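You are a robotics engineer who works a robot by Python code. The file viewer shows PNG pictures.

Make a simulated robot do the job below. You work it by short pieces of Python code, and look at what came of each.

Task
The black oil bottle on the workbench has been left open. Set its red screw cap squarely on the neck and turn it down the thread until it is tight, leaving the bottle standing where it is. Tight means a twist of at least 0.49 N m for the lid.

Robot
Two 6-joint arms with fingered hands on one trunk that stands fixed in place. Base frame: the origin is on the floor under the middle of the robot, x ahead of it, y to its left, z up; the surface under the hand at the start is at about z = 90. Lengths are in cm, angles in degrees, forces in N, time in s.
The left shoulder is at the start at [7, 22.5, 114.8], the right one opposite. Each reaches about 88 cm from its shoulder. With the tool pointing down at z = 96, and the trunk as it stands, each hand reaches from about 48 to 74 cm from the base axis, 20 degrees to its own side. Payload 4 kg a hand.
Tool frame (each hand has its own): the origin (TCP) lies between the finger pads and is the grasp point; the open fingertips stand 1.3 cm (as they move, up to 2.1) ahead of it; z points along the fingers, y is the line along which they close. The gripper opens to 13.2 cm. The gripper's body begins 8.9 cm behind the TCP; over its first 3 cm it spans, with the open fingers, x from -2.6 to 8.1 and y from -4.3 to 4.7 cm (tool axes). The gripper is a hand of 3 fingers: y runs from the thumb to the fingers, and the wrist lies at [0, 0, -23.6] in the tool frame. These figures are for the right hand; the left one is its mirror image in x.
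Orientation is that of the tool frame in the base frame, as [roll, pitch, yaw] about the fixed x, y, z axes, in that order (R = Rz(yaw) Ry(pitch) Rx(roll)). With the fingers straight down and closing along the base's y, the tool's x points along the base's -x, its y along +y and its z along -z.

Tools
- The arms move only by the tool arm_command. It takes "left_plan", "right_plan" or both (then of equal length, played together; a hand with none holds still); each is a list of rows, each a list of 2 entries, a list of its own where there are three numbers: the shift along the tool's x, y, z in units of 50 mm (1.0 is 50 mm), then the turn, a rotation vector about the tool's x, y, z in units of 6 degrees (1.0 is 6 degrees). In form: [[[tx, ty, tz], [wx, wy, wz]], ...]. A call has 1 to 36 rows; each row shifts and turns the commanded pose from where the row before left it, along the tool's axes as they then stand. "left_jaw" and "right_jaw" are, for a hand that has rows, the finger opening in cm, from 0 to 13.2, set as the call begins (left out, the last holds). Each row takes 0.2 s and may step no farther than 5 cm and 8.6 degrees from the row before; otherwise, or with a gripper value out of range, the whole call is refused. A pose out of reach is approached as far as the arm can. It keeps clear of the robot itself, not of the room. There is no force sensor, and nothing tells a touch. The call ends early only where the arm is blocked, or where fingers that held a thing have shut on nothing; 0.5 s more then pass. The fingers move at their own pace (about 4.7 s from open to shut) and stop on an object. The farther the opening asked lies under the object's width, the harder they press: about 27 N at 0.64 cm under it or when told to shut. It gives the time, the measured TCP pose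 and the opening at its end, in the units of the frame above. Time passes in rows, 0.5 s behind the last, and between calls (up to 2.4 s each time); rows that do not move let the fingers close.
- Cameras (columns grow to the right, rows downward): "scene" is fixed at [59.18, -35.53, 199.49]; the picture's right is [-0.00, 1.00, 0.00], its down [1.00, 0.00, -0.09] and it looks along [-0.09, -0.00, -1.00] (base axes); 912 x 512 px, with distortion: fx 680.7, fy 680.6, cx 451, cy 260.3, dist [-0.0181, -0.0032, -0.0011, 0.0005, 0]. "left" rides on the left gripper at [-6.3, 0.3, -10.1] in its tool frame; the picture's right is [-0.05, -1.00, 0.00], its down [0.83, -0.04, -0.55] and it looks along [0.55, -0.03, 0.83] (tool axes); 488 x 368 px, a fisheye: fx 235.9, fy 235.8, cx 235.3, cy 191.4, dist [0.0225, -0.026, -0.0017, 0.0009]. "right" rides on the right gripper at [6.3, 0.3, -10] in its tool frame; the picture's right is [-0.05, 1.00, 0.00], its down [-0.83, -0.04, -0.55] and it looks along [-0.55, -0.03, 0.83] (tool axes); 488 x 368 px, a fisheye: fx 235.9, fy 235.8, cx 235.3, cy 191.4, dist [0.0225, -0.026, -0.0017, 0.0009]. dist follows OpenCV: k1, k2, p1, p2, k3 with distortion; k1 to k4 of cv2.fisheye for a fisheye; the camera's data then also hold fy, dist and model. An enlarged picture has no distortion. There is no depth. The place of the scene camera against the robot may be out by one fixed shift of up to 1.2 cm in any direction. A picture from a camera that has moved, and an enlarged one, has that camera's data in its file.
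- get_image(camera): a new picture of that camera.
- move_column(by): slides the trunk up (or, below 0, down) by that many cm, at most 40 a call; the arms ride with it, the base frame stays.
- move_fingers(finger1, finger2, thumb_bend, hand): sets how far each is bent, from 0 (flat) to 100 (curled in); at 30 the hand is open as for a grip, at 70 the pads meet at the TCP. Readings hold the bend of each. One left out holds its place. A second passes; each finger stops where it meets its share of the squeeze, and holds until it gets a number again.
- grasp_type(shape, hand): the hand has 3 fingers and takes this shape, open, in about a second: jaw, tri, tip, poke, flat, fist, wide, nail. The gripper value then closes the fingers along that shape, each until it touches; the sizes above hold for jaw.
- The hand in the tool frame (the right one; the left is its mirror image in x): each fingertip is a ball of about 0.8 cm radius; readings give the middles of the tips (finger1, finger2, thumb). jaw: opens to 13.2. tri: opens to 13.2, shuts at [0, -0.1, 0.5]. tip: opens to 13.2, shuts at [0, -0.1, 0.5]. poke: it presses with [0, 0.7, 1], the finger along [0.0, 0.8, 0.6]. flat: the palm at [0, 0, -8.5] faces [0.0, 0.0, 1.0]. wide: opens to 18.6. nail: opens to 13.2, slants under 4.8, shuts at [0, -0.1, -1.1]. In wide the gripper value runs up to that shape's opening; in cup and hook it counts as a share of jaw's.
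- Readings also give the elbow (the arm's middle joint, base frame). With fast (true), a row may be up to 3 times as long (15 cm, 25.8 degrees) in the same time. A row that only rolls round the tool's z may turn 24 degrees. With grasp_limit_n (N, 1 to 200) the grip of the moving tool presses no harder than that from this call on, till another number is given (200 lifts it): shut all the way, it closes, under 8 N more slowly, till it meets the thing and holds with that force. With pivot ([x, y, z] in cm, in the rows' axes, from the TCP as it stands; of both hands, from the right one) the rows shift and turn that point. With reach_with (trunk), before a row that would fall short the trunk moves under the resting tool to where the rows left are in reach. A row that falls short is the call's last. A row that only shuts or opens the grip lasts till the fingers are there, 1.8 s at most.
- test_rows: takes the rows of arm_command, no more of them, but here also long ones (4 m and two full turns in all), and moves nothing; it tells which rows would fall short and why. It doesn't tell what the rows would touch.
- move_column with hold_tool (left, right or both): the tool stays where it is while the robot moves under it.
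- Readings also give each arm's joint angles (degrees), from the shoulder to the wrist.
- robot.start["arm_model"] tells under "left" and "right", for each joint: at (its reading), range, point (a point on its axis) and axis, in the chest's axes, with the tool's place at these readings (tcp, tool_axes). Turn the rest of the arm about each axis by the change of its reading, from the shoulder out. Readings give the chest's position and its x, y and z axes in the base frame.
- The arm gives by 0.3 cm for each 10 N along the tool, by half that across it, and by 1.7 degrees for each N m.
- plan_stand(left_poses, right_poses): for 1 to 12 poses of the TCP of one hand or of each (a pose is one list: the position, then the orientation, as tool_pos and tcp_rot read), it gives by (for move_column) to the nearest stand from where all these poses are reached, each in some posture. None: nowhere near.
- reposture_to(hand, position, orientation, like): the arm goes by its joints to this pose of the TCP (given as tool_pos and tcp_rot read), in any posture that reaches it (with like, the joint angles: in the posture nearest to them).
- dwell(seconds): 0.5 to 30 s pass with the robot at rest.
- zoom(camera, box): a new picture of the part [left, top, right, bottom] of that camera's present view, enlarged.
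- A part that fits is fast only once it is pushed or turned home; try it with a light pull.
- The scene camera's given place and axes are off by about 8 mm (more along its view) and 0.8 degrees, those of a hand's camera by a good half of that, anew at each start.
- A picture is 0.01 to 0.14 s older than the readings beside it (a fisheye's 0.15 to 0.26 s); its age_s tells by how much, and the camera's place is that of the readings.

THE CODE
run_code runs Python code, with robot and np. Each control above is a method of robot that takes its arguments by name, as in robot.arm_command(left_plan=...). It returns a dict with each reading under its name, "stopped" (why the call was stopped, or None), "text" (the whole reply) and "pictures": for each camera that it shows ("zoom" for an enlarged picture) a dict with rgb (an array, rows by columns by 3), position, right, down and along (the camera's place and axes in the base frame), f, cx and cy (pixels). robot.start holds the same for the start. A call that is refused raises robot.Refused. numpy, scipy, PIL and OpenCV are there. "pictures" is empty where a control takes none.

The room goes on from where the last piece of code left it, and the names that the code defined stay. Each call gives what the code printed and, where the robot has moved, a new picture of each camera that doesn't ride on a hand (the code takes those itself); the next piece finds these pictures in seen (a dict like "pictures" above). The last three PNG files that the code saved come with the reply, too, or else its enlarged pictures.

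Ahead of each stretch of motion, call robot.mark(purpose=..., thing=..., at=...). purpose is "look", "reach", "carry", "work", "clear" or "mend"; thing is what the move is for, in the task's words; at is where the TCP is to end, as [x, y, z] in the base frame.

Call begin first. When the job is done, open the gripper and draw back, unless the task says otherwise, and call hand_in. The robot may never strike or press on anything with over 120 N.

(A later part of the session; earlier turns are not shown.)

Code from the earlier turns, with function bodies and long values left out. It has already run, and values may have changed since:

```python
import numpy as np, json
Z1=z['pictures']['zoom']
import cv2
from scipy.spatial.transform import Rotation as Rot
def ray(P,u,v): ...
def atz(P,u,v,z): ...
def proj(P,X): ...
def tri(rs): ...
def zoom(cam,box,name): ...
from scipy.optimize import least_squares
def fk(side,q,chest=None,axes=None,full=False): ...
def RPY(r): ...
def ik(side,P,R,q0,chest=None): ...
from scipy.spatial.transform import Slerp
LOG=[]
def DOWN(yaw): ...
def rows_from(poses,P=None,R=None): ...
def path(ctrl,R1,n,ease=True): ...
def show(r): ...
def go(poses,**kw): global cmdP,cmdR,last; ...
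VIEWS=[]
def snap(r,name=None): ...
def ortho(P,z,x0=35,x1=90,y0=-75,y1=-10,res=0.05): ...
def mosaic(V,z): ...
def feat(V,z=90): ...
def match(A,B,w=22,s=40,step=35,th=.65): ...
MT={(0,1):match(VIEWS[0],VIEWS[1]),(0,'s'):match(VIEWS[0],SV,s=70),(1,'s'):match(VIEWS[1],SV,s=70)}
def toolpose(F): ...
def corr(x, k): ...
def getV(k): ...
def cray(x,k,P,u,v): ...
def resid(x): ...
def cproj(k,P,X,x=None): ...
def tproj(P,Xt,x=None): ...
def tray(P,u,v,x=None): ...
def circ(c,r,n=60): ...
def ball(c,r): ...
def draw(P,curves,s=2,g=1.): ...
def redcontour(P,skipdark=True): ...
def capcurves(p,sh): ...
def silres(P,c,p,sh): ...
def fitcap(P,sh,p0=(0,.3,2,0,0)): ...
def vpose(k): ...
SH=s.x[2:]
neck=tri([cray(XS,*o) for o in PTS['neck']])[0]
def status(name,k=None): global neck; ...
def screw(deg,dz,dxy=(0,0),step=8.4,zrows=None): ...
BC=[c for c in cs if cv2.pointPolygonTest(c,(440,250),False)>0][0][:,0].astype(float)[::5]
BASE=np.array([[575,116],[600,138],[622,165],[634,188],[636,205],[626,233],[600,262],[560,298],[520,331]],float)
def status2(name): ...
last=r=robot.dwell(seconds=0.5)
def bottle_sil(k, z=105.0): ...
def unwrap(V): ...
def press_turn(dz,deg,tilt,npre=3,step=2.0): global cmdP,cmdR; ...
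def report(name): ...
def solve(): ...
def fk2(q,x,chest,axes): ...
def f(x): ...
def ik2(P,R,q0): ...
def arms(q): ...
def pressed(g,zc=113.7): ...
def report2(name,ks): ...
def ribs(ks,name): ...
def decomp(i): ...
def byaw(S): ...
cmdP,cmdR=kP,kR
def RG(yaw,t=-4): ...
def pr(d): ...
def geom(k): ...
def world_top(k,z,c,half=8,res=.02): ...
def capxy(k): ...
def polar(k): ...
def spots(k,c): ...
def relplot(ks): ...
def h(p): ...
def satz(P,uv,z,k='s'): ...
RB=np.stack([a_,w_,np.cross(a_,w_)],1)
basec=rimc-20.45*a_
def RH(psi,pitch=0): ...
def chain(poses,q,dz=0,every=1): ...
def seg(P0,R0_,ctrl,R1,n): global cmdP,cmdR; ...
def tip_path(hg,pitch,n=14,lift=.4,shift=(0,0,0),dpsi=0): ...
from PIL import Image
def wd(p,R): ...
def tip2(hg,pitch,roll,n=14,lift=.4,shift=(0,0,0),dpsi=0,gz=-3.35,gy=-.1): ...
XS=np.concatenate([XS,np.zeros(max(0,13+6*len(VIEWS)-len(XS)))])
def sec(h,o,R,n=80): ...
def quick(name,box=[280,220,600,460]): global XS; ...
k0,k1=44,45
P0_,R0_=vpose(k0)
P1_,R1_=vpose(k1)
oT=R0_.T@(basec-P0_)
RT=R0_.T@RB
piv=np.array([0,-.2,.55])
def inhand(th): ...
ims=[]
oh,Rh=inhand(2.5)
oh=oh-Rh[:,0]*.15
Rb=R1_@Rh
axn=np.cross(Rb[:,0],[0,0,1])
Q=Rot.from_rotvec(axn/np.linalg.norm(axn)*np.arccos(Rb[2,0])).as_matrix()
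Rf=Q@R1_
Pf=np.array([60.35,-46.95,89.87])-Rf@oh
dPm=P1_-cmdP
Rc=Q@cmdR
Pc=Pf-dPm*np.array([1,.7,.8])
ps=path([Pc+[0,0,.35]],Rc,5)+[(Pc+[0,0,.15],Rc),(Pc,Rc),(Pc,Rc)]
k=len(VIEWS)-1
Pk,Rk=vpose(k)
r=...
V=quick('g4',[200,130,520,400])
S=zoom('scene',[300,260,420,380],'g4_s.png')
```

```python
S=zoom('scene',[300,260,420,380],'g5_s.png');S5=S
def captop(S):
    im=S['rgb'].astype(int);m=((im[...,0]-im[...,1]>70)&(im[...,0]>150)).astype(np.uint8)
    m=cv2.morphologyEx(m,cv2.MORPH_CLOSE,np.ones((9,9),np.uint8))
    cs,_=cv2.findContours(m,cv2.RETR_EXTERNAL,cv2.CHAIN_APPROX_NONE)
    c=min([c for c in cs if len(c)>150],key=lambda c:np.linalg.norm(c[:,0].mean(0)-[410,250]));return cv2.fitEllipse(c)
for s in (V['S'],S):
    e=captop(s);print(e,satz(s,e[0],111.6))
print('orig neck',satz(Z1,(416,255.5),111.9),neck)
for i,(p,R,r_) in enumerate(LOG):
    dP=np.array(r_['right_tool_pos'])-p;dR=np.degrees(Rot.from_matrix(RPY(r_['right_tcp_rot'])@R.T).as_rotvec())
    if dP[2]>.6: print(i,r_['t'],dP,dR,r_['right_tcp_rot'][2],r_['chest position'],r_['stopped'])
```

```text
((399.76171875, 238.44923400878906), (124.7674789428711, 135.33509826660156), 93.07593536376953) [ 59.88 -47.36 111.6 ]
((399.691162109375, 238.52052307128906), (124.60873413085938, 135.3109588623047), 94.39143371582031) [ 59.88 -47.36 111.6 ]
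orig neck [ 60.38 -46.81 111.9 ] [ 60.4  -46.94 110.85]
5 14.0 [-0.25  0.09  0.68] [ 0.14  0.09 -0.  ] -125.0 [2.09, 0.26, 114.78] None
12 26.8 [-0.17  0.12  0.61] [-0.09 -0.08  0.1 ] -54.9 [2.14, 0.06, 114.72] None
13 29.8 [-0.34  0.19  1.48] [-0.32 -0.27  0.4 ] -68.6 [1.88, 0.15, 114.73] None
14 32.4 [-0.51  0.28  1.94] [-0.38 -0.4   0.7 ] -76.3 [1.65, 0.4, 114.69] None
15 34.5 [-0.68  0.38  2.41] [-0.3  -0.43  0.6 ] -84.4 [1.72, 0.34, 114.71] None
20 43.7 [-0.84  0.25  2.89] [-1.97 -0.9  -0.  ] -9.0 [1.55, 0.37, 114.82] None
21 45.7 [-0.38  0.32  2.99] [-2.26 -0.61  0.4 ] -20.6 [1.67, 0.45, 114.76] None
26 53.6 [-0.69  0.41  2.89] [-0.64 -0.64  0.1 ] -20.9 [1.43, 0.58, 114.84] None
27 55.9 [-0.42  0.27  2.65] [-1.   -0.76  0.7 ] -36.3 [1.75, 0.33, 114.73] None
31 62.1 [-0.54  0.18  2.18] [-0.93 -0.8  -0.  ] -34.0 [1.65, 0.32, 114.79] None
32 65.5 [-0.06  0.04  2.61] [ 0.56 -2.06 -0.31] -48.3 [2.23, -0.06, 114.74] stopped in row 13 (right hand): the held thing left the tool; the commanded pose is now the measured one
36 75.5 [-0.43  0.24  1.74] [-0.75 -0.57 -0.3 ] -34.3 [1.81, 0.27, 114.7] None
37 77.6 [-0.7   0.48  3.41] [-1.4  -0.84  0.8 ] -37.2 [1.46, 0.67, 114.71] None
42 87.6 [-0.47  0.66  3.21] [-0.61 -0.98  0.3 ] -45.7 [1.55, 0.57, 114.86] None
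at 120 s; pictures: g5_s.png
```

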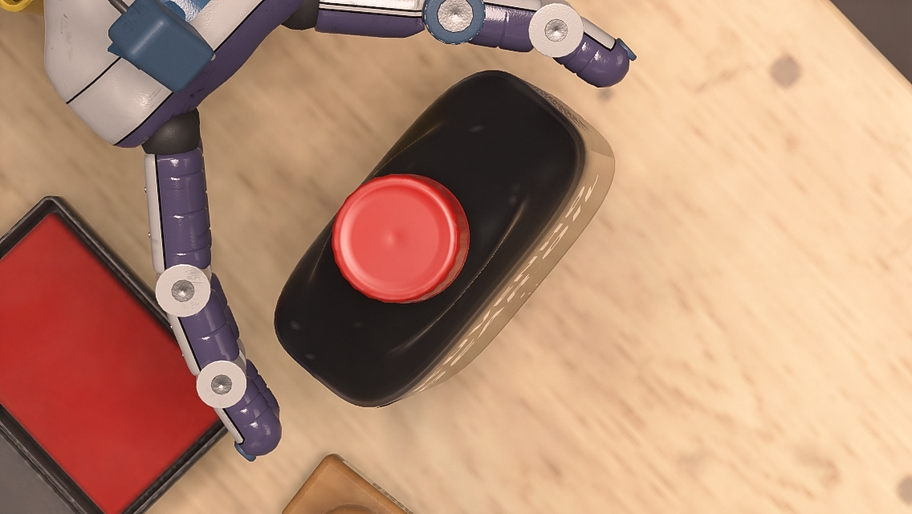

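```python
CAP=np.array([59.88,-47.38,112.6]);psiB=52.
def sdfB(X):
    d=X-CAP;c,s=np.cos(np.radians(psiB)),np.sin(np.radians(psiB));n=d[:,0]*c+d[:,1]*s;w=-d[:,0]*s+d[:,1]*c;z=X[:,2]
    pts=[]
    for zz in np.arange(96,112.7,.4):
        t=np.clip((zz-105)/4.6,0,1);a=6-4.05*t;b=3-1.05*t;e=.5+.5*t
        for an in np.linspace(0,6.28,60): pts.append([a*np.sign(np.cos(an))*abs(np.cos(an))**e,b*np.sign(np.sin(an))*abs(np.sin(an))**e,zz])
    pts+=[[x,y,112.6] for x in (-1,0,1) for y in (-1,0,1)]
    from scipy.spatial import cKDTree
    return cKDTree(pts).query(np.c_[w,n,z])[0]
fing=[np.array([x,sg*y,z]) for x,sg in ((1.2,1),(-1.2,1),(0,-1)) for y,z in np.vstack([np.linspace((3.3,-8.4),(6.9,-4.6),6),np.linspace((6.9,-4.6),(8.2,-2.1),4),np.linspace((8.2,-2.1),(8.3,0),3)])]
palm=[np.array([x,y,-8.5]) for x in np.arange(-5,8.2,.8) for y in np.arange(-3,3.1,1)]
def clr(p,R): return (sdfB(p+np.array(fing)@R.T).min()-.95,sdfB(p+np.array(palm)@R.T).min())
H=np.array([CAP[0]+.15,CAP[1],105.2]);RH_=RG(-31,0)
def eul(R):
    psi=np.degrees(np.arctan2(R[0,1],-R[1,1]));return psi,np.degrees(np.arctan2(-R[2,2],R[2,0]))
p0,t0=eul(cmdR);print(p0,t0)
E0=RH(p0,t0).T@cmdR;E1=RH(-31,90).T@RH_;slE=Slerp([0,1],Rot.from_matrix([E0,E1]))
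n=18;pos=path([cmdP+[0,0,8],H+[0,0,3.5],H+[0,0,3.5],H],RH_,n,ease=False);mv=[]
sm=lambda s:(lambda u:.4*u+.6*(3*u*u-2*u**3))(np.clip(s,0,1))
for i in range(1,n+1):
    s=i/n;mv.append((pos[i-1][0],RH(p0+(-31-p0)*sm((s-.1)/.9),t0+(90-t0)*sm(s/.88))@slE(s).as_matrix()))
for p,R in mv: print(p,np.array(eul(R)),np.array(clr(p,R)),'wrist',p-23.63*R[:,2],'br',p+R@[-4.5,0,-11.8])
print(max(np.linalg.norm(r[1])*6 for r in rows_from(mv)));print(robot.test_rows(right_plan=rows_from(mv))['text'])
```

```text
46.097059435866555 17.676925776640324
[ 60.19 -47.47 103.95] [46.08 19.99] [0.89 3.66] wrist [ 44.84 -63.52 112.03] br [ 51.43 -56.57 103.76]
[ 60.18 -47.47 105.25] [45.66 23.2 ] [1.09 3.78] wrist [ 45.06 -63.05 114.56] br [ 51.36 -56.5  105.76]
[ 60.17 -47.46 106.27] [43.03 27.2 ] [1.49 3.83] wrist [ 44.86 -61.86 117.07] br [ 51.   -56.03 107.66]
[ 60.16 -47.45 107.05] [39.5  31.83] [1.77 3.91] wrist [ 44.72 -60.29 119.52] br [ 50.6  -55.35 109.45]
[ 60.14 -47.44 107.64] [35.2  36.98] [2.08 3.96] wrist [ 44.77 -58.4  121.85] br [ 50.24 -54.46 111.14]
[ 60.13 -47.44 108.05] [30.26 42.52] [2.43 4.01] wrist [ 45.13 -56.29 124.02] br [ 50.   -53.37 112.71]
[ 60.11 -47.43 108.32] [24.82 48.3 ] [2.8  4.04] wrist [ 45.88 -54.11 125.96] br [ 49.95 -52.16 114.13]
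[ 60.09 -47.42 108.46] [19.   54.21] [3.19 4.05] wrist [ 47.06 -52.   127.63] br [ 50.13 -50.88 115.4 ]
[ 60.08 -47.41 108.5 ] [12.95 60.1 ] [3.31 4.06] wrist [ 48.62 -50.13 128.98] br [ 50.55 -49.63 116.48]
[ 60.07 -47.4  108.44] [ 6.78 65.85] [3.19 4.02] wrist [ 50.48 -48.62 130.  ] br [ 51.2  -48.49 117.37]
[ 60.06 -47.4  108.3 ] [ 0.63 71.34] [3.05 3.93] wrist [ 52.5  -47.54 130.69] br [ 52.02 -47.51 118.04]
[ 60.05 -47.39 108.09] [-5.38 76.41] [2.89 3.77] wrist [ 54.52 -46.93 131.06] br [ 52.93 -46.75 118.51]
[ 60.04 -47.39 107.81] [-11.1   80.96] [2.69 3.57] wrist [ 56.39 -46.72 131.15] br [ 53.86 -46.2  118.76]
[ 60.04 -47.38 107.46] [-16.42  84.83] [2.47 3.27] wrist [ 57.98 -46.83 130.99] br [ 54.71 -45.84 118.81]
[ 60.03 -47.38 107.03] [-21.2   87.91] [2.16 2.9 ] wrist [ 59.22 -47.11 130.65] br [ 55.43 -45.62 118.66]
[ 60.03 -47.38 106.52] [-25.31  89.79] [1.81 2.42] wrist [ 59.93 -47.38 130.15] br [ 55.91 -45.46 118.31]
[ 60.03 -47.38 105.92] [-28.62  89.77] [1.44 1.82] wrist [ 59.93 -47.37 129.55] br [ 56.03 -45.22 117.7 ]
[ 60.03 -47.38 105.2 ] [-31.    89.76] [0.91 1.1 ] wrist [ 59.93 -47.36 128.83] br [ 56.12 -45.05 116.98]
8.432509543479991
every row is in reach
right fingertips at the last pose, as now bent (base frame): [[56.6, -55.1, 105.3], [54.6, -53.8, 105.3], [64.2, -40.1, 105.5]]
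at 120 s; pictures: scene
```

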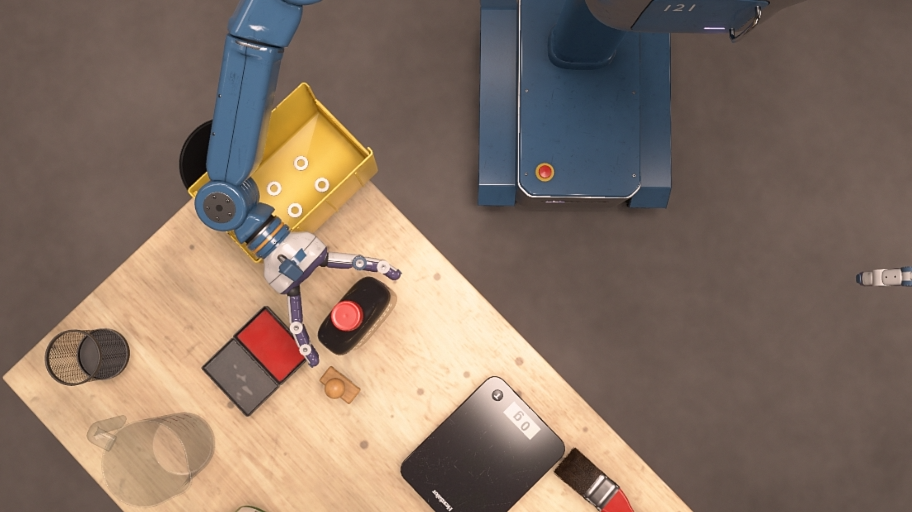

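```python
S=zoom('scene',[265,235,345,315],'tmp.png')
k=len(VIEWS)-1;Pk,Rk=vpose(k)
T=lambda X:cproj('s',S,Pk+np.array(X,float)@Rk.T)
cur=[T([[0,y,-8.5] for y in np.arange(-4,4.01,.25)])]+[T([[0,y,z] for z in np.arange(-8.5,-6.2,.15)]) for y in (-1.92,1.92)]
im=draw(S,cur,g=.55)
for x,col in ((2.8,(255,0,0)),(1.2,(0,255,255))):
    for u,v in T([[x,y,-8.5] for y in np.arange(-4,4.01,1)]): cv2.circle(im,(int(u*2),int(v*2)),3,col,-1)
Image.fromarray(im[:,400:1500]).save('palm.png')
S2=zoom('scene',[280,250,410,380],'tmp.png')
Image.fromarray(draw(S2,[cproj('s',S2,Pk+np.array(last['right_fingertips'])@Rk.T)],g=.6)[:,400:1500]).save('tmp.png')
```

```text
at 120 s; pictures: palm.png, tmp.png
```

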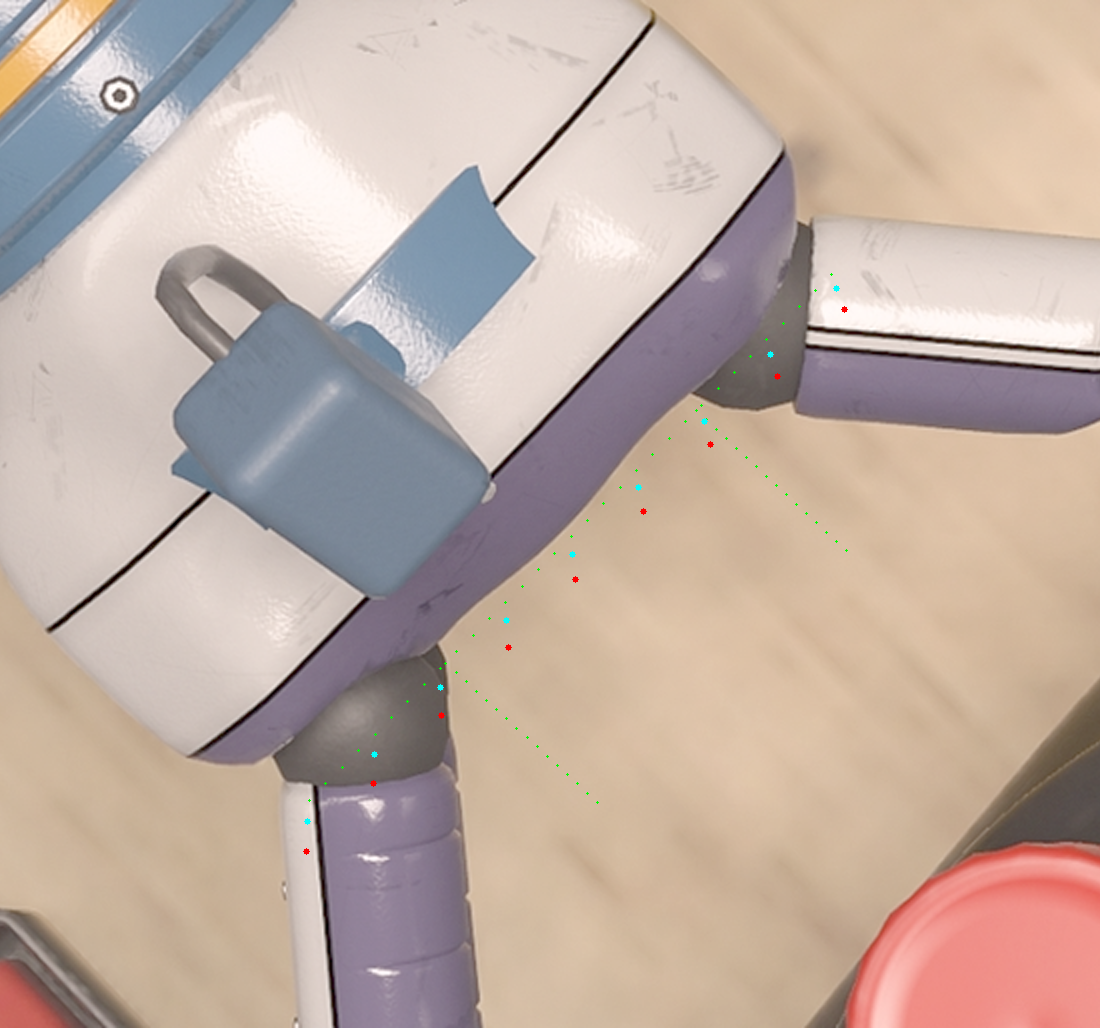

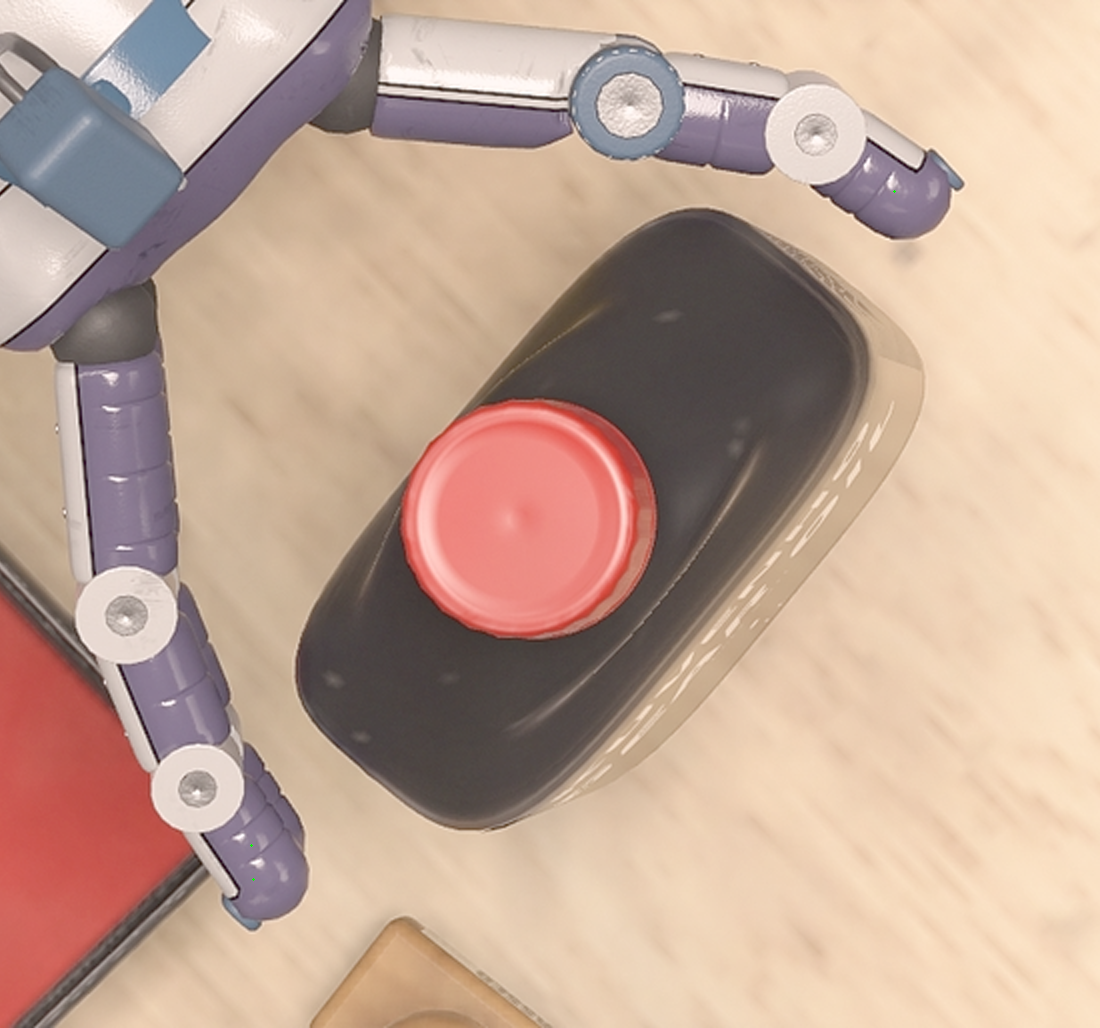

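```python
robot.mark(purpose='reach',thing='red screw cap',at=[float(a) for a in H])
r=go(mv+[mv[-1]])
def full(name):
    global XS
    V=snap(last,name+'_f.png');feat(V);k=len(VIEWS)-1
    V['S']=zoom('scene',[300,260,420,380],name+'_s.png')
    V['C']=zoom('right',[150,228,320,368],name+'_c.png')
    XS=np.concatenate([XS,np.zeros(max(0,13+6*len(VIEWS)-len(XS)))])
    return V
V=full('p0')
```

```text
t 124.8 stop None pos [ 59.86 -47.35 105.15] rot [-180.0, 0.0, -31.1] open 15.08 | dP [-0.17  0.03 -0.05] dR [ 0.05  0.25 -0.1 ]
   q [140.8, 29.7, 0.0, 61.2, -23.0, -75.6, 106.8] tips [[1.2, 8.29, -0.04], [-1.17, 8.32, 0.02], [-0.05, -8.37, -0.22]] bend [22.0, 22.0, 14.0] chest [2.15, -0.03, 114.79]
at 125 s; pictures: scene, p0_f.png, p0_s.png, p0_c.png
```

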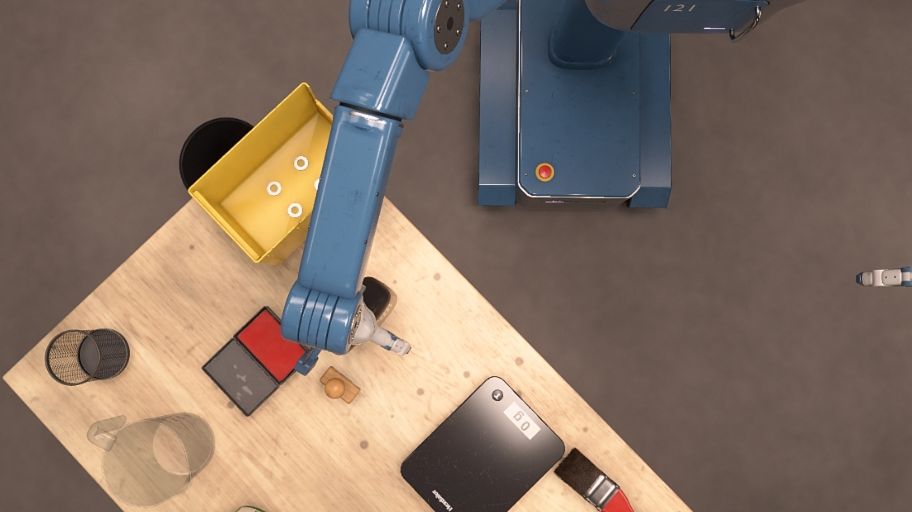

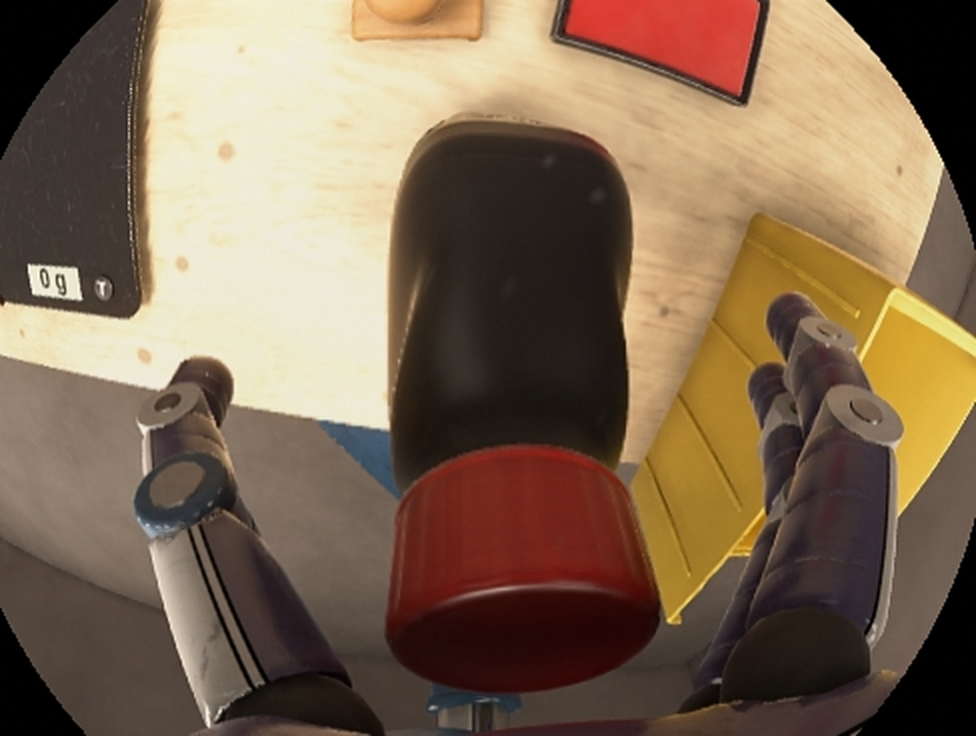

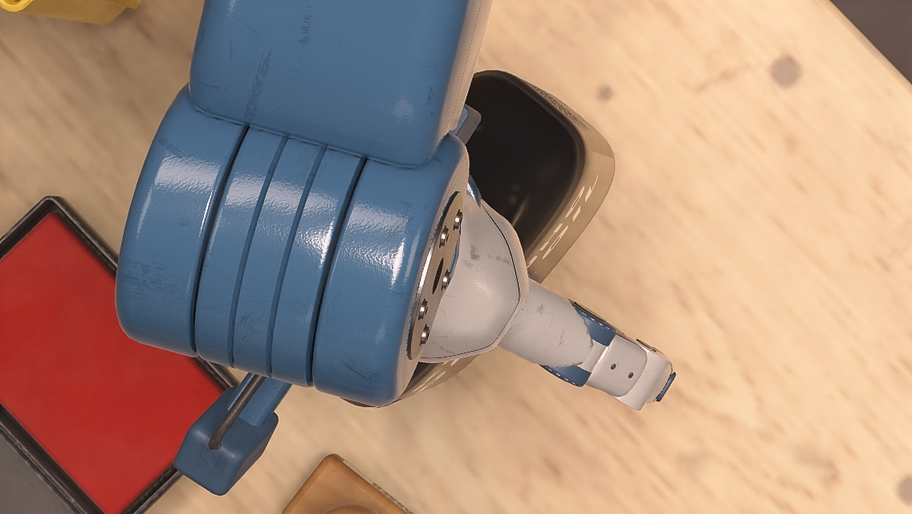

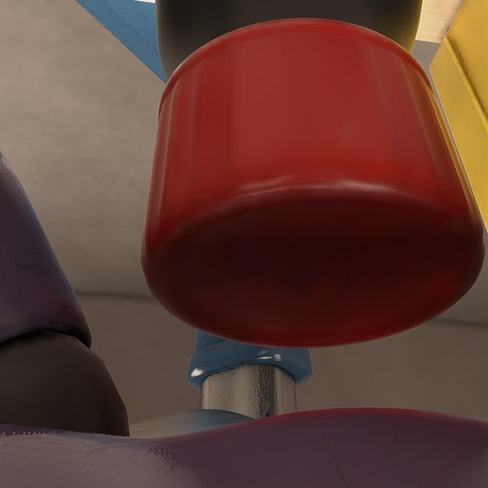

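```python
CB=[182,210,340,368]
V['C']=zoom('right',CB,'p0_c.png')
print(SH)
print(fitcap(V['C'],SH,p0=(0,.3,-5.2,0,0)))
k=len(VIEWS)-1
for a in (0,1,4,42):
    MT[(a,k)]=match(getV(a),V);print(a,len(MT[(a,k)]))
solve();P,R=vpose(k);print(k,P,P-cmdP,np.degrees(Rot.from_matrix(R@cmdR.T).as_rotvec()),'cap expected in tool',R.T@(CAP-P))
# average many pictures for the ribs
ims=[robot.zoom(camera='right',box=CB)['pictures']['zoom']['rgb'].astype(float) for _ in range(10)]
V['Cavg']=np.mean(ims,0)
g=np.log(V['Cavg'][...,0]+5).astype(np.float32);h=cv2.GaussianBlur(g,(0,0),1.2)-cv2.GaussianBlur(g,(0,0),8)
Image.fromarray(cv2.resize(np.clip(128+h*1800,0,255).astype(np.uint8),None,fx=2,fy=2)).save('ribs.png')
```

```text
[1.95 1.9  2.09]
(array([-0.1 , -0.14, -5.08, -0.54, -2.91]), np.float64(0.5845847352771116))
0 61
1 85
4 25
42 63
48 [ 59.82 -47.5  105.26] [-0.21 -0.12  0.06] [-0.04  0.19 -0.04] cap expected in tool [ 0.   -0.13 -7.34]
at 125 s; pictures: p0_c.png, ribs.png
```

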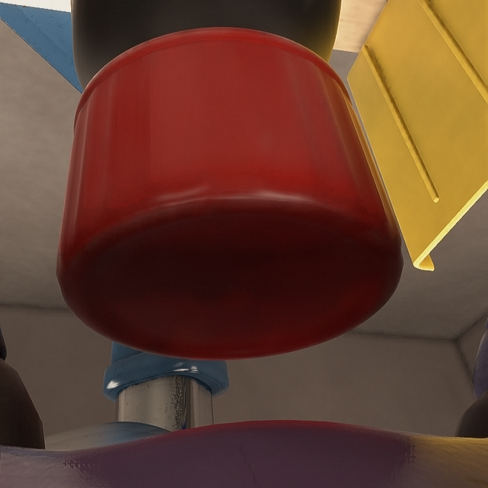

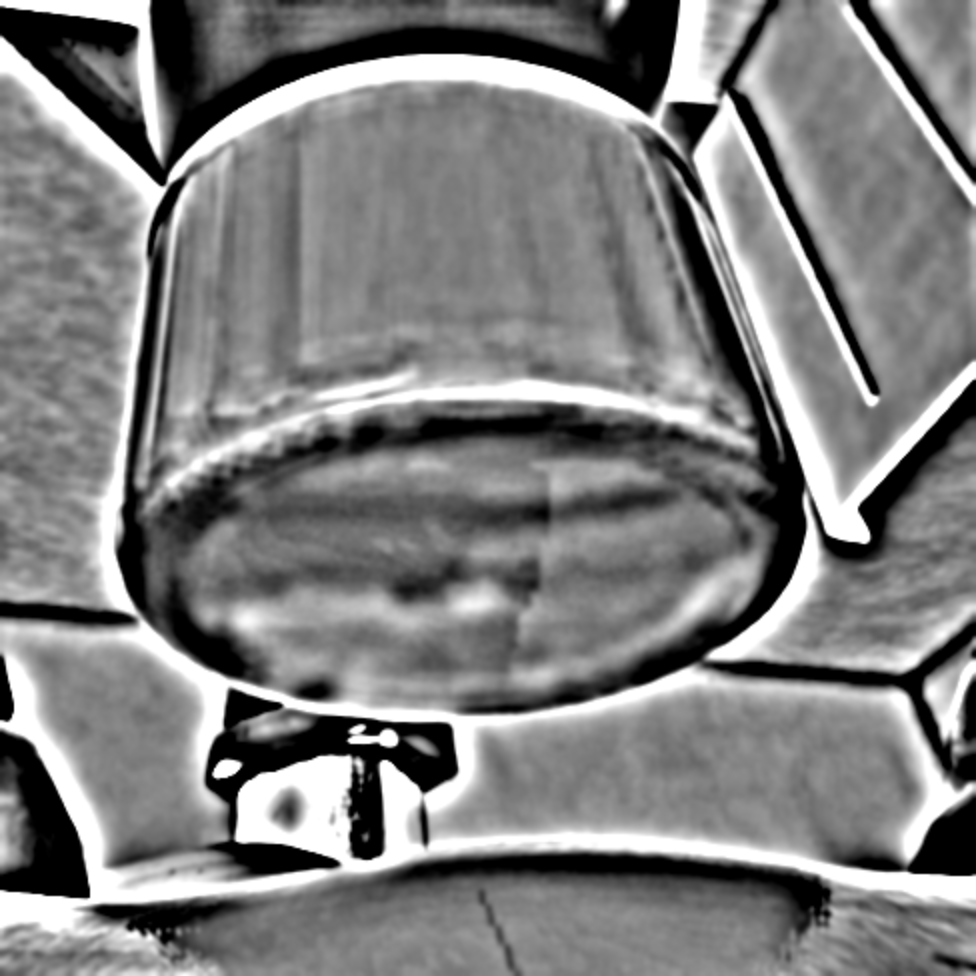

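```python
C0=np.array([cmdP[0]+.06,cmdP[1]+.10,104.05])
def ppose(g,yaw,dxy=(0,0)):
    gg=max(g,0);return (C0+np.array([.2*gg+dxy[0],-.11*gg+dxy[1],-g]),Rot.from_rotvec(np.radians([.23*gg,.3*gg,0])).as_matrix()@RG(yaw,0))
def meas(name):
    V=full(name);k=len(VIEWS)-1
    ims=[robot.zoom(camera='right',box=CB)['pictures']['zoom'] for _ in range(8)];V['C']=ims[0];V['Cavg']=np.mean([i['rgb'].astype(float) for i in ims],0)
    for a in (0,1,48): MT[(a,k)]=match(getV(a),V)
    solve();P,R=vpose(k)
    print(k,'P',P,'give',P-cmdP,'dR',np.degrees(Rot.from_matrix(R@cmdR.T).as_rotvec()),'palm',P-8.5*R[:,2],'tilt',np.degrees(R[:2,2]),'yaw',np.degrees(np.arctan2(R[1,0],R[0,0])))
    print('  cap',fitcap(V['C'],SH,p0=(0,0,-6.2,0,0)))
    Image.fromarray((255*(np.hstack([VIEWS[k-1]['Cavg'],V['Cavg']])/255)**.6).astype(np.uint8)).save(name+'_c.png')
    a=VIEWS[48]['S']['rgb'].mean(2);b=V['S']['rgb'].mean(2)
    Image.fromarray(cv2.resize(np.dstack([a,b,b]).astype(np.uint8)[40:440,300:700],None,fx=2,fy=2)).save(name+'_s.png');return V
robot.mark(purpose='work',thing='red screw cap',at=[59.9,-47.4,104.1])
r=go([ppose(g,-31) for g in (-.65,-.25,0,.3,.7,1.1,1.5,1.9,2.2,2.3)],right_jaw=10.5)
V=meas('p1')
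```

```text
t 127.1 stop None pos [ 60.17 -47.39 103.49] rot [-179.9, -0.4, -30.8] open 10.42 | dP [-0.38  0.14  1.74] dR [-0.6  -0.84  0.2 ]
   q [137.9, 29.8, 0.0, 60.3, -22.0, -73.5, 105.9] tips [[1.28, 6.11, 0.53], [-1.16, 6.07, 0.47], [0.01, -6.31, 0.4]] bend [38.0, 38.0, 39.0] chest [1.8, 0.37, 114.78]
49 P [ 60.2  -47.47 103.46] give [-0.35  0.07  1.71] dR [-0.53 -0.8   0.22] palm [ 60.15 -47.46 111.96] tilt [ 0.36 -0.06] yaw -30.77661698804308
  cap (array([ 0.12,  0.09, -6.47, -0.74, 13.36]), np.float64(8.055483900995483))
at 127 s; pictures: scene, p1_f.png, p1_c.png, p1_s.png
```

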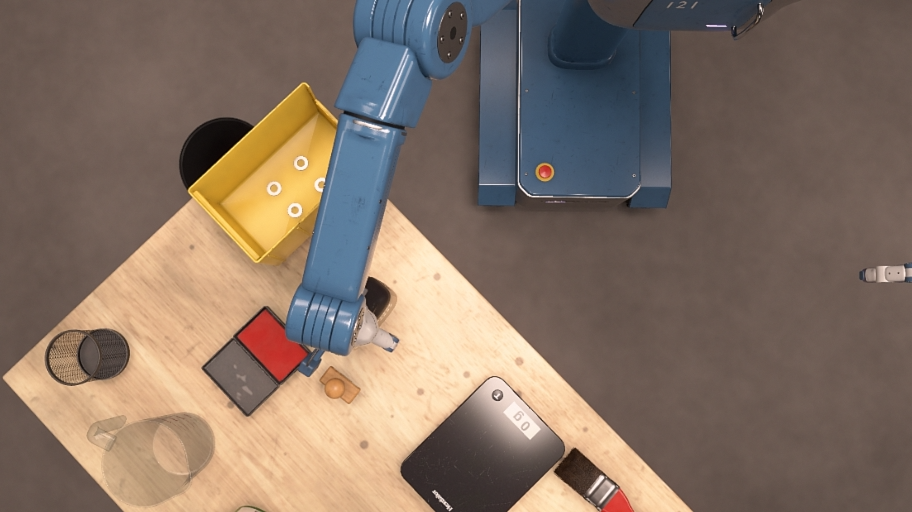

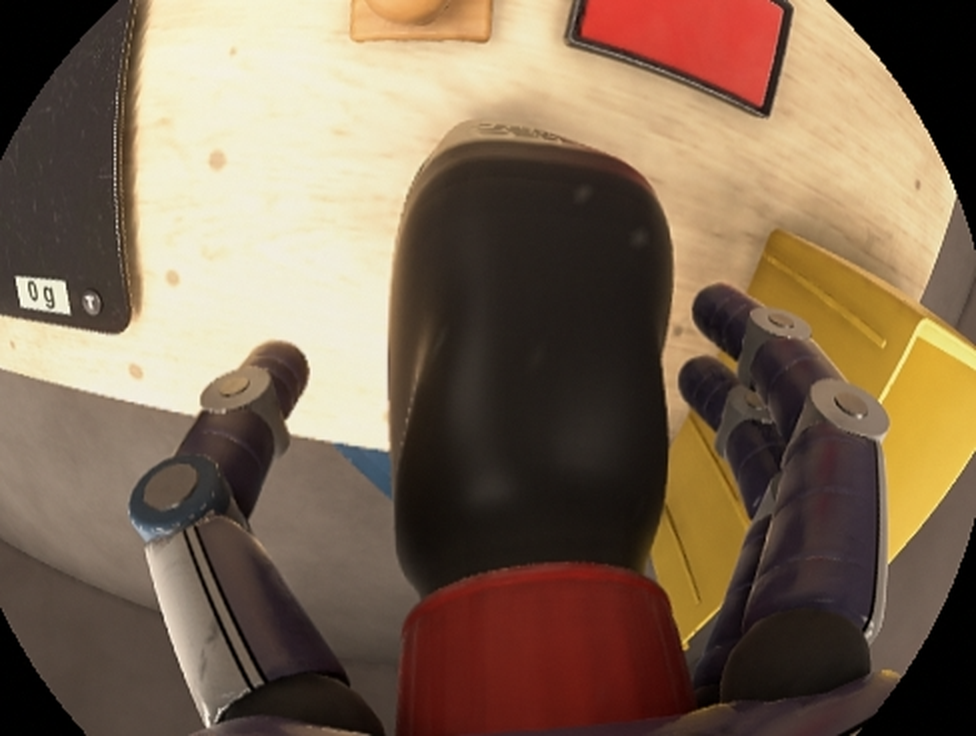

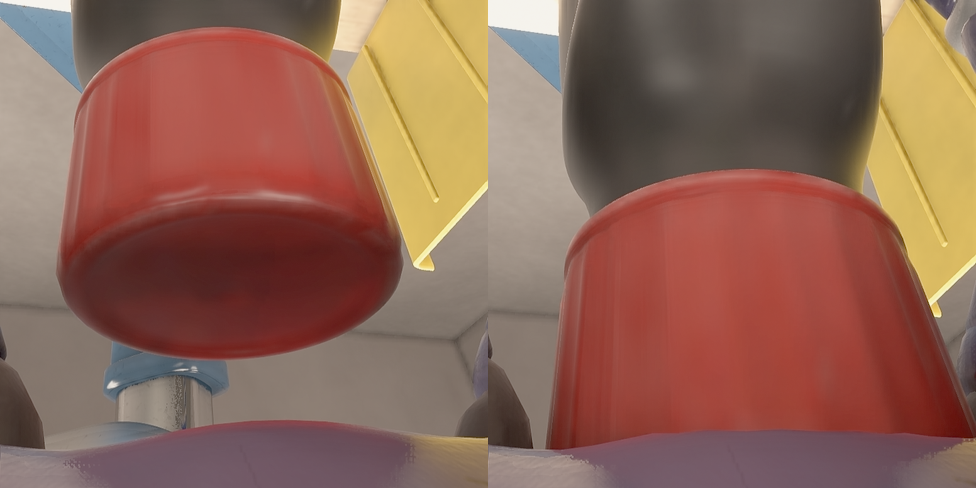

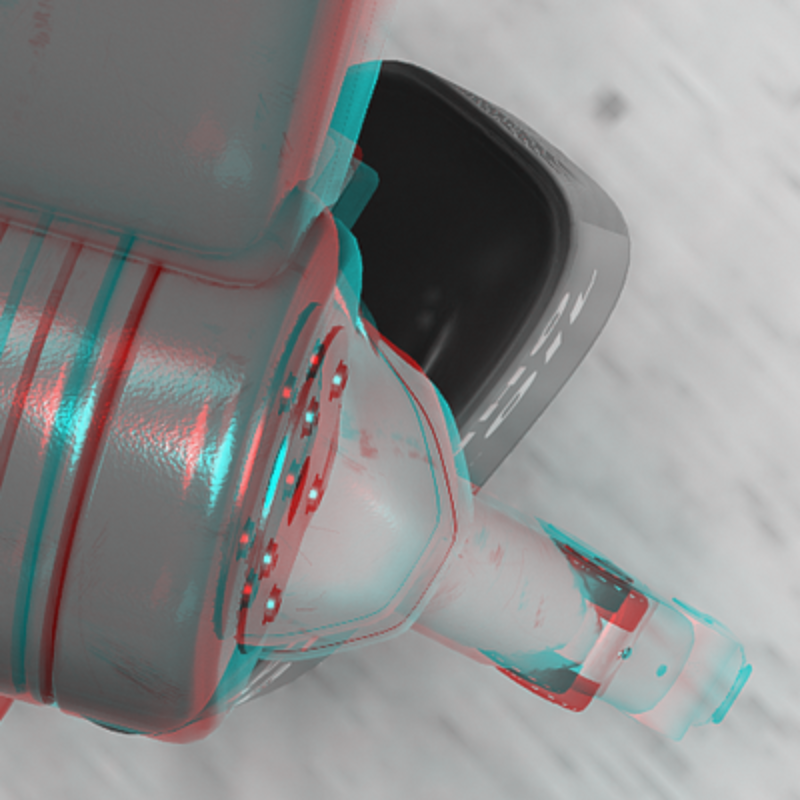

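```python
r=go([ppose(g,y) for g,y in ((2.7,-31),(3.1,-31),(3.45,-31.2),(3.6,-31.8),(3.6,-32.8),(3.6,-33.9),(3.6,-35),(3.6,-36.1),(3.6,-37.2),(3.6,-38),(3.6,-38))])
V=meas('p2')
```

```text
t 129.3 stop None pos [ 60.32 -47.37 103.33] rot [-179.8, -0.5, -37.4] open 10.42 | dP [-0.49  0.31  2.88] dR [-0.92 -1.35  0.6 ]
   q [136.4, 29.5, 0.0, 58.5, -21.1, -73.9, 111.9] tips [[1.28, 6.11, 0.53], [-1.2, 6.13, 0.49], [0.01, -6.31, 0.4]] bend [38.0, 38.0, 39.0] chest [1.47, 0.47, 114.88]
50 P [ 60.36 -47.44 103.41] give [-0.45  0.24  2.96] dR [-0.8  -1.72  1.16] palm [ 60.23 -47.43 111.91] tilt [ 0.89 -0.02] yaw -36.84692952926939
  cap (array([-0.19,  0.07, -6.59,  5.44, 10.91]), np.float64(7.189829787140042))
at 129 s; pictures: scene, p2_f.png, p2_c.png, p2_s.png
```

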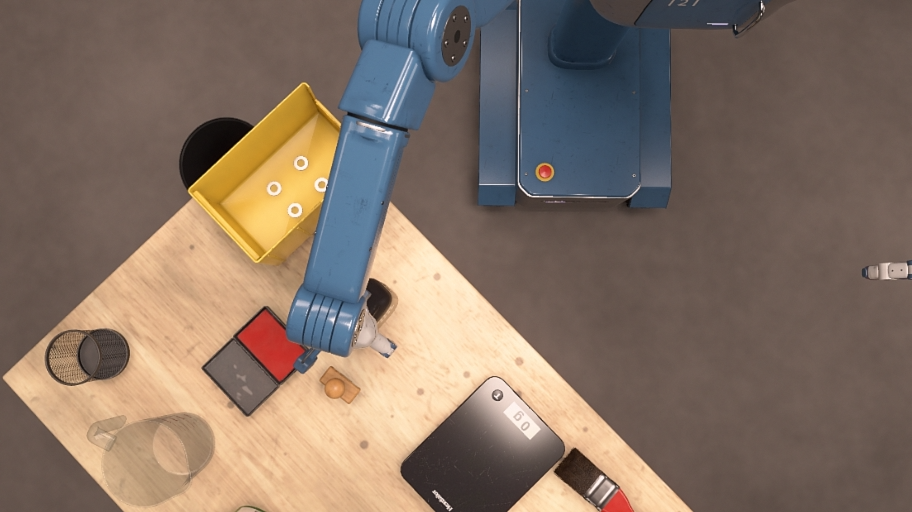

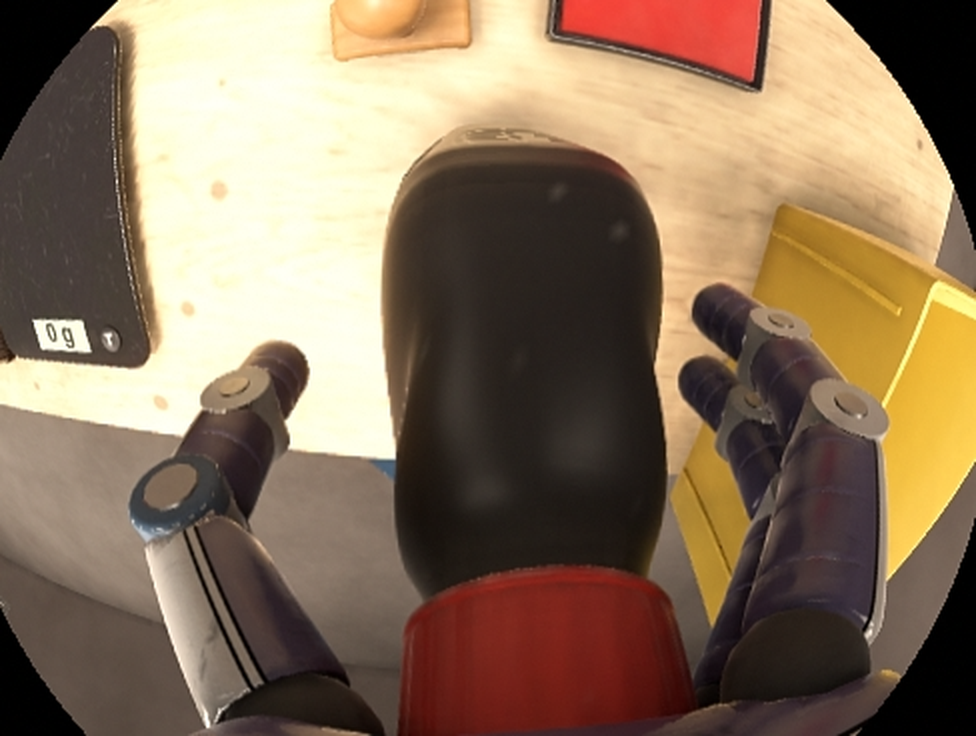

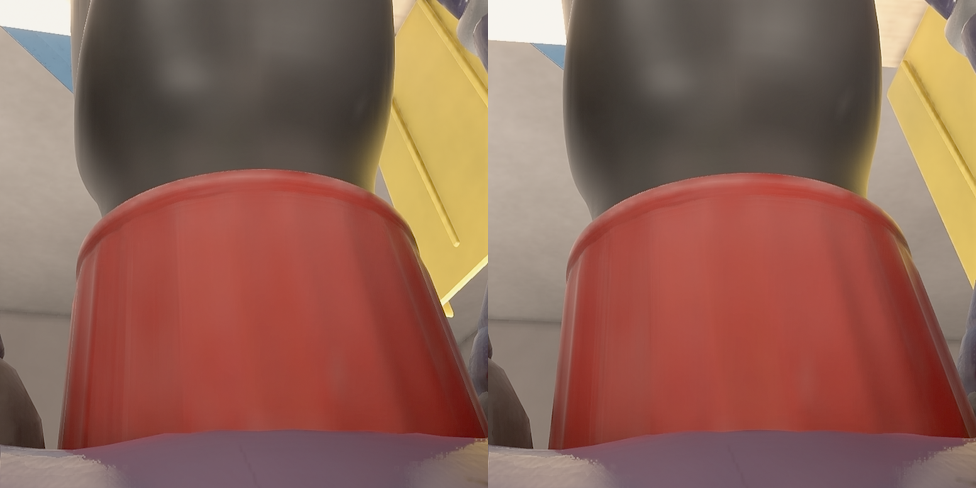

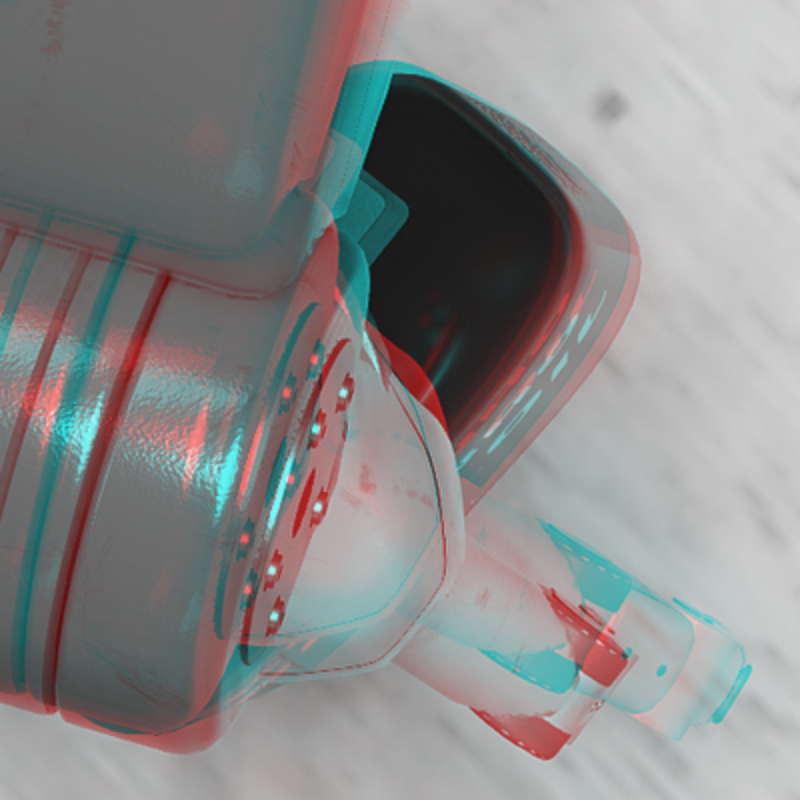

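```python
def rimfit(V):
    C=dict(V['C']);C['rgb']=V['Cavg'].astype(np.uint8);c=redcontour(C);c=c[(c[:,1]<400)&(c[:,0]<480)]
    s=least_squares(lambda p:silres(C,c,np.r_[p,0,0],SH),(0,0,-6.8),loss='cauchy');return s.x,np.median(abs(s.fun))
def unw(V):
    p=rimfit(V)[0];a=np.radians(np.arange(-68,68,.1));h=np.linspace(0.1,-1.8,130);A,H=np.meshgrid(a,h)
    W=np.stack([1.92*np.cos(A).ravel(),1.92*np.sin(A).ravel(),H.ravel()],1)+p
    uv=tproj(V['C'],W).astype(np.float32);im=cv2.remap(V['Cavg'].astype(np.float32),uv[:,0].reshape(A.shape),uv[:,1].reshape(A.shape),cv2.INTER_CUBIC)
    g=np.log(im[...,1]+im[...,0]*.3+5);g=cv2.GaussianBlur(g,(0,0),2.5,sigmaY=5);d=cv2.GaussianBlur(g,(0,0),40,sigmaY=.1);return p,g-d
out=[]
for k in (48,49,50):
    p,e=unw(VIEWS[k]);print(k,p);out.append(e)
im=np.dstack([np.clip(128+np.vstack(out)*2500,0,255).astype(np.uint8)]*3)
for x in range(0,im.shape[1],100): im[::4,x]=(0,255,0)
Image.fromarray(im).save('ribs.png')
a,b=out[1][40:115].mean(0),out[2][40:115].mean(0)
cc=[np.corrcoef(a[100:-100],np.roll(b,-s)[100:-100])[0,1] for s in range(-80,81)];print('cap shift in hand, deg',(np.argmax(cc)-80)/10,max(cc))
def bturn(Sa,Sb):
    a=Sa['rgb'].mean(2).astype(np.float32);b=Sb['rgb'].mean(2).astype(np.float32)
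    from scipy.ndimage import map_coordinates
    m=np.zeros(a.shape,np.uint8);cv2.fillPoly(m,[np.array([[503,66],[560,92],[602,125],[618,160],[605,200],[555,270],[540,260],[535,215],[510,170]])],1)
    v,u=np.nonzero(m);a=cv2.GaussianBlur(a,(0,0),1.5);b=cv2.GaussianBlur(b,(0,0),1.5);c=cproj('s',Sa,[CAP[0],CAP[1],101])[0]
    def f(x):
        t=np.radians(x[0]);du,dv=u-c[0],v-c[1];return map_coordinates(b,[c[1]+du*np.sin(t)+dv*np.cos(t)+x[2],c[0]+du*np.cos(t)-dv*np.sin(t)+x[1]],order=1)*x[3]-a[v,u]
    return min((least_squares(f,[t,0,0,1],diff_step=None,x_scale=[1,1,1,.01],jac='3-point',loss='soft_l1',f_scale=5) for t in (0,2,4,6,9)),key=lambda s:s.cost).x
for k in (49,50): print(k,'bottle cw turn, shift px',bturn(VIEWS[48]['S'],VIEWS[k]['S']))
for i in (-3,-2,-1): decomp(i)
print([len(MT[(a,50)]) for a in (0,1,48)])
for k in range(10,43):
    P,R=vpose(k);c,Rc=VIEWS[k]['cmd'];rr=VIEWS[k]['r']
    print(k,rr['t'],'give %.2f'%(P-c)[2],'vis',np.degrees(Rot.from_matrix(R@Rc.T).as_rotvec()),'read',np.degrees(Rot.from_matrix(RPY(rr['right_tcp_rot'])@Rc.T).as_rotvec()))
```

```text
48 [ 0.02 -0.14 -5.17]
code80:8: RuntimeWarning: invalid value encountered in log
  g=np.log(im[...,1]+im[...,0]*.3+5);g=cv2.GaussianBlur(g,(0,0),2.5,sigmaY=5);d=cv2.GaussianBlur(g,(0,0),40,sigmaY=.1);return p,g-d
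49 [-0.24  0.08 -6.95]
50 [-0.25  0.11 -6.98]
code80:12: RuntimeWarning: invalid value encountered in cast
  im=np.dstack([np.clip(128+np.vstack(out)*2500,0,255).astype(np.uint8)]*3)
cap shift in hand, deg -8.0 nan
49 bottle cw turn, shift px [ 0.05 -0.   -0.03  1.  ]
50 bottle cw turn, shift px [2.3  2.7  4.21 1.  ]
-3 give -0.05 dq [ 0.35  0.18  0.57 -0.37  0.02  0.19] | arm-only dP [-0.24 -0.02 -0.04] dR [-0.04  0.22  0.  ] chest [-0.1 -0.1]
-2 give 1.74 dq [ 1.47 -0.06  0.15 -0.58 -0.58  0.04] | arm-only dP [-0.03 -0.07  1.26] dR [-0.38 -0.63  0.23] chest [3.9 2.9]
-1 give 2.88 dq [ 2.03 -0.38 -0.54 -0.56 -1.48 -0.29] | arm-only dP [ 0.15 -0.06  2.22] dR [-0.57 -0.93  0.55] chest [7. 5.]
[50, 68, 113]
10 21.9 give 0.36 vis [ 0.09 -0.14  0.21] read [0.06 0.1  0.  ]
11 25.3 give 0.51 vis [-0.31 -0.24 -0.12] read [-0.11 -0.02 -0.1 ]
12 26.8 give 0.67 vis [-0.08 -0.18  0.11] read [-0.09 -0.08  0.1 ]
13 26.8 give 0.67 vis [-0.08 -0.18  0.11] read [-0.09 -0.08  0.1 ]
14 27.3 give 0.69 vis [-0.13 -0.2   0.15] read [-0.17 -0.14  0.1 ]
15 29.8 give 1.46 vis [-0.37 -0.16  0.5 ] read [-0.32 -0.27  0.4 ]
16 30.3 give 1.41 vis [-0.38 -0.26  0.42] read [-0.32 -0.27  0.4 ]
17 32.4 give 1.98 vis [-0.41 -0.47  0.78] read [-0.38 -0.4   0.7 ]
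18 34.5 give 2.43 vis [-0.47 -0.55  0.64] read [-0.3  -0.43  0.6 ]
19 37.5 give 0.22 vis [-0.19  0.1   0.12] read [-0.13  0.2   0.1 ]
20 41.2 give 0.11 vis [0.01 0.23 0.14] read [0.09 0.27 0.1 ]
21 43.7 give 2.93 vis [-1.98 -0.95  0.01] read [-1.97 -0.9  -0.  ]
22 45.7 give 3.04 vis [-2.28 -0.66  0.41] read [-2.26 -0.61  0.4 ]
23 49.1 give 0.23 vis [0.23 0.22 0.23] read [0.24 0.44 0.2 ]
24 51.5 give 0.05 vis [0.17 0.23 0.28] read [0.14 0.48 0.2 ]
25 53.6 give 2.86 vis [-0.7  -0.87  0.07] read [-0.64 -0.64  0.1 ]
26 55.9 give 2.64 vis [-1.04 -0.81  0.75] read [-1.   -0.76  0.7 ]
27 59.1 give 0.10 vis [-0.06  0.09  0.12] read [0.   0.24 0.2 ]
28 60.4 give 0.33 vis [-0.21  0.04  0.11] read [-0.25  0.05  0.1 ]
29 62.1 give 2.23 vis [-0.71 -0.85  0.05] read [-0.93 -0.8  -0.  ]
30 65.5 give 2.51 vis [ 0.47 -1.88 -0.19] read [ 0.56 -2.06 -0.31]
31 70.0 give -0.26 vis [-0.02 -0.02 -0.07] read [-0.02 -0.1   0.03]
32 73.0 give -0.37 vis [-0.29  0.12 -0.19] read [-0.17  0.13 -0.2 ]
33 75.5 give 1.83 vis [-0.75 -0.49 -0.3 ] read [-0.75 -0.57 -0.3 ]
34 77.6 give 3.30 vis [-1.55 -0.87  0.7 ] read [-1.4  -0.84  0.8 ]
35 79.3 give 0.30 vis [-0.33  0.2  -0.09] read [-0.4   0.31 -0.1 ]
36 84.6 give 0.13 vis [-0.03  0.39 -0.09] read [-0.03  0.45  0.  ]
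37 87.6 give 3.16 vis [-0.66 -1.01  0.35] read [-0.61 -0.98  0.3 ]
38 91.0 give -0.02 vis [-0.12  0.16 -0.04] read [-0.09  0.25 -0.2 ]
39 94.4 give 0.17 vis [-0.17  0.31  0.04] read [-0.24  0.41  0.  ]
40 97.1 give 0.01 vis [-0.27  0.44  0.03] read [-0.24  0.38 -0.  ]
41 99.2 give 0.37 vis [-0.29  0.2  -0.01] read [-0.23  0.24 -0.  ]
42 103.2 give 0.14 vis [-0.08  0.31 -0.14] read [-0.11  0.37 -0.2 ]
at 129 s; pictures: ribs.png
```

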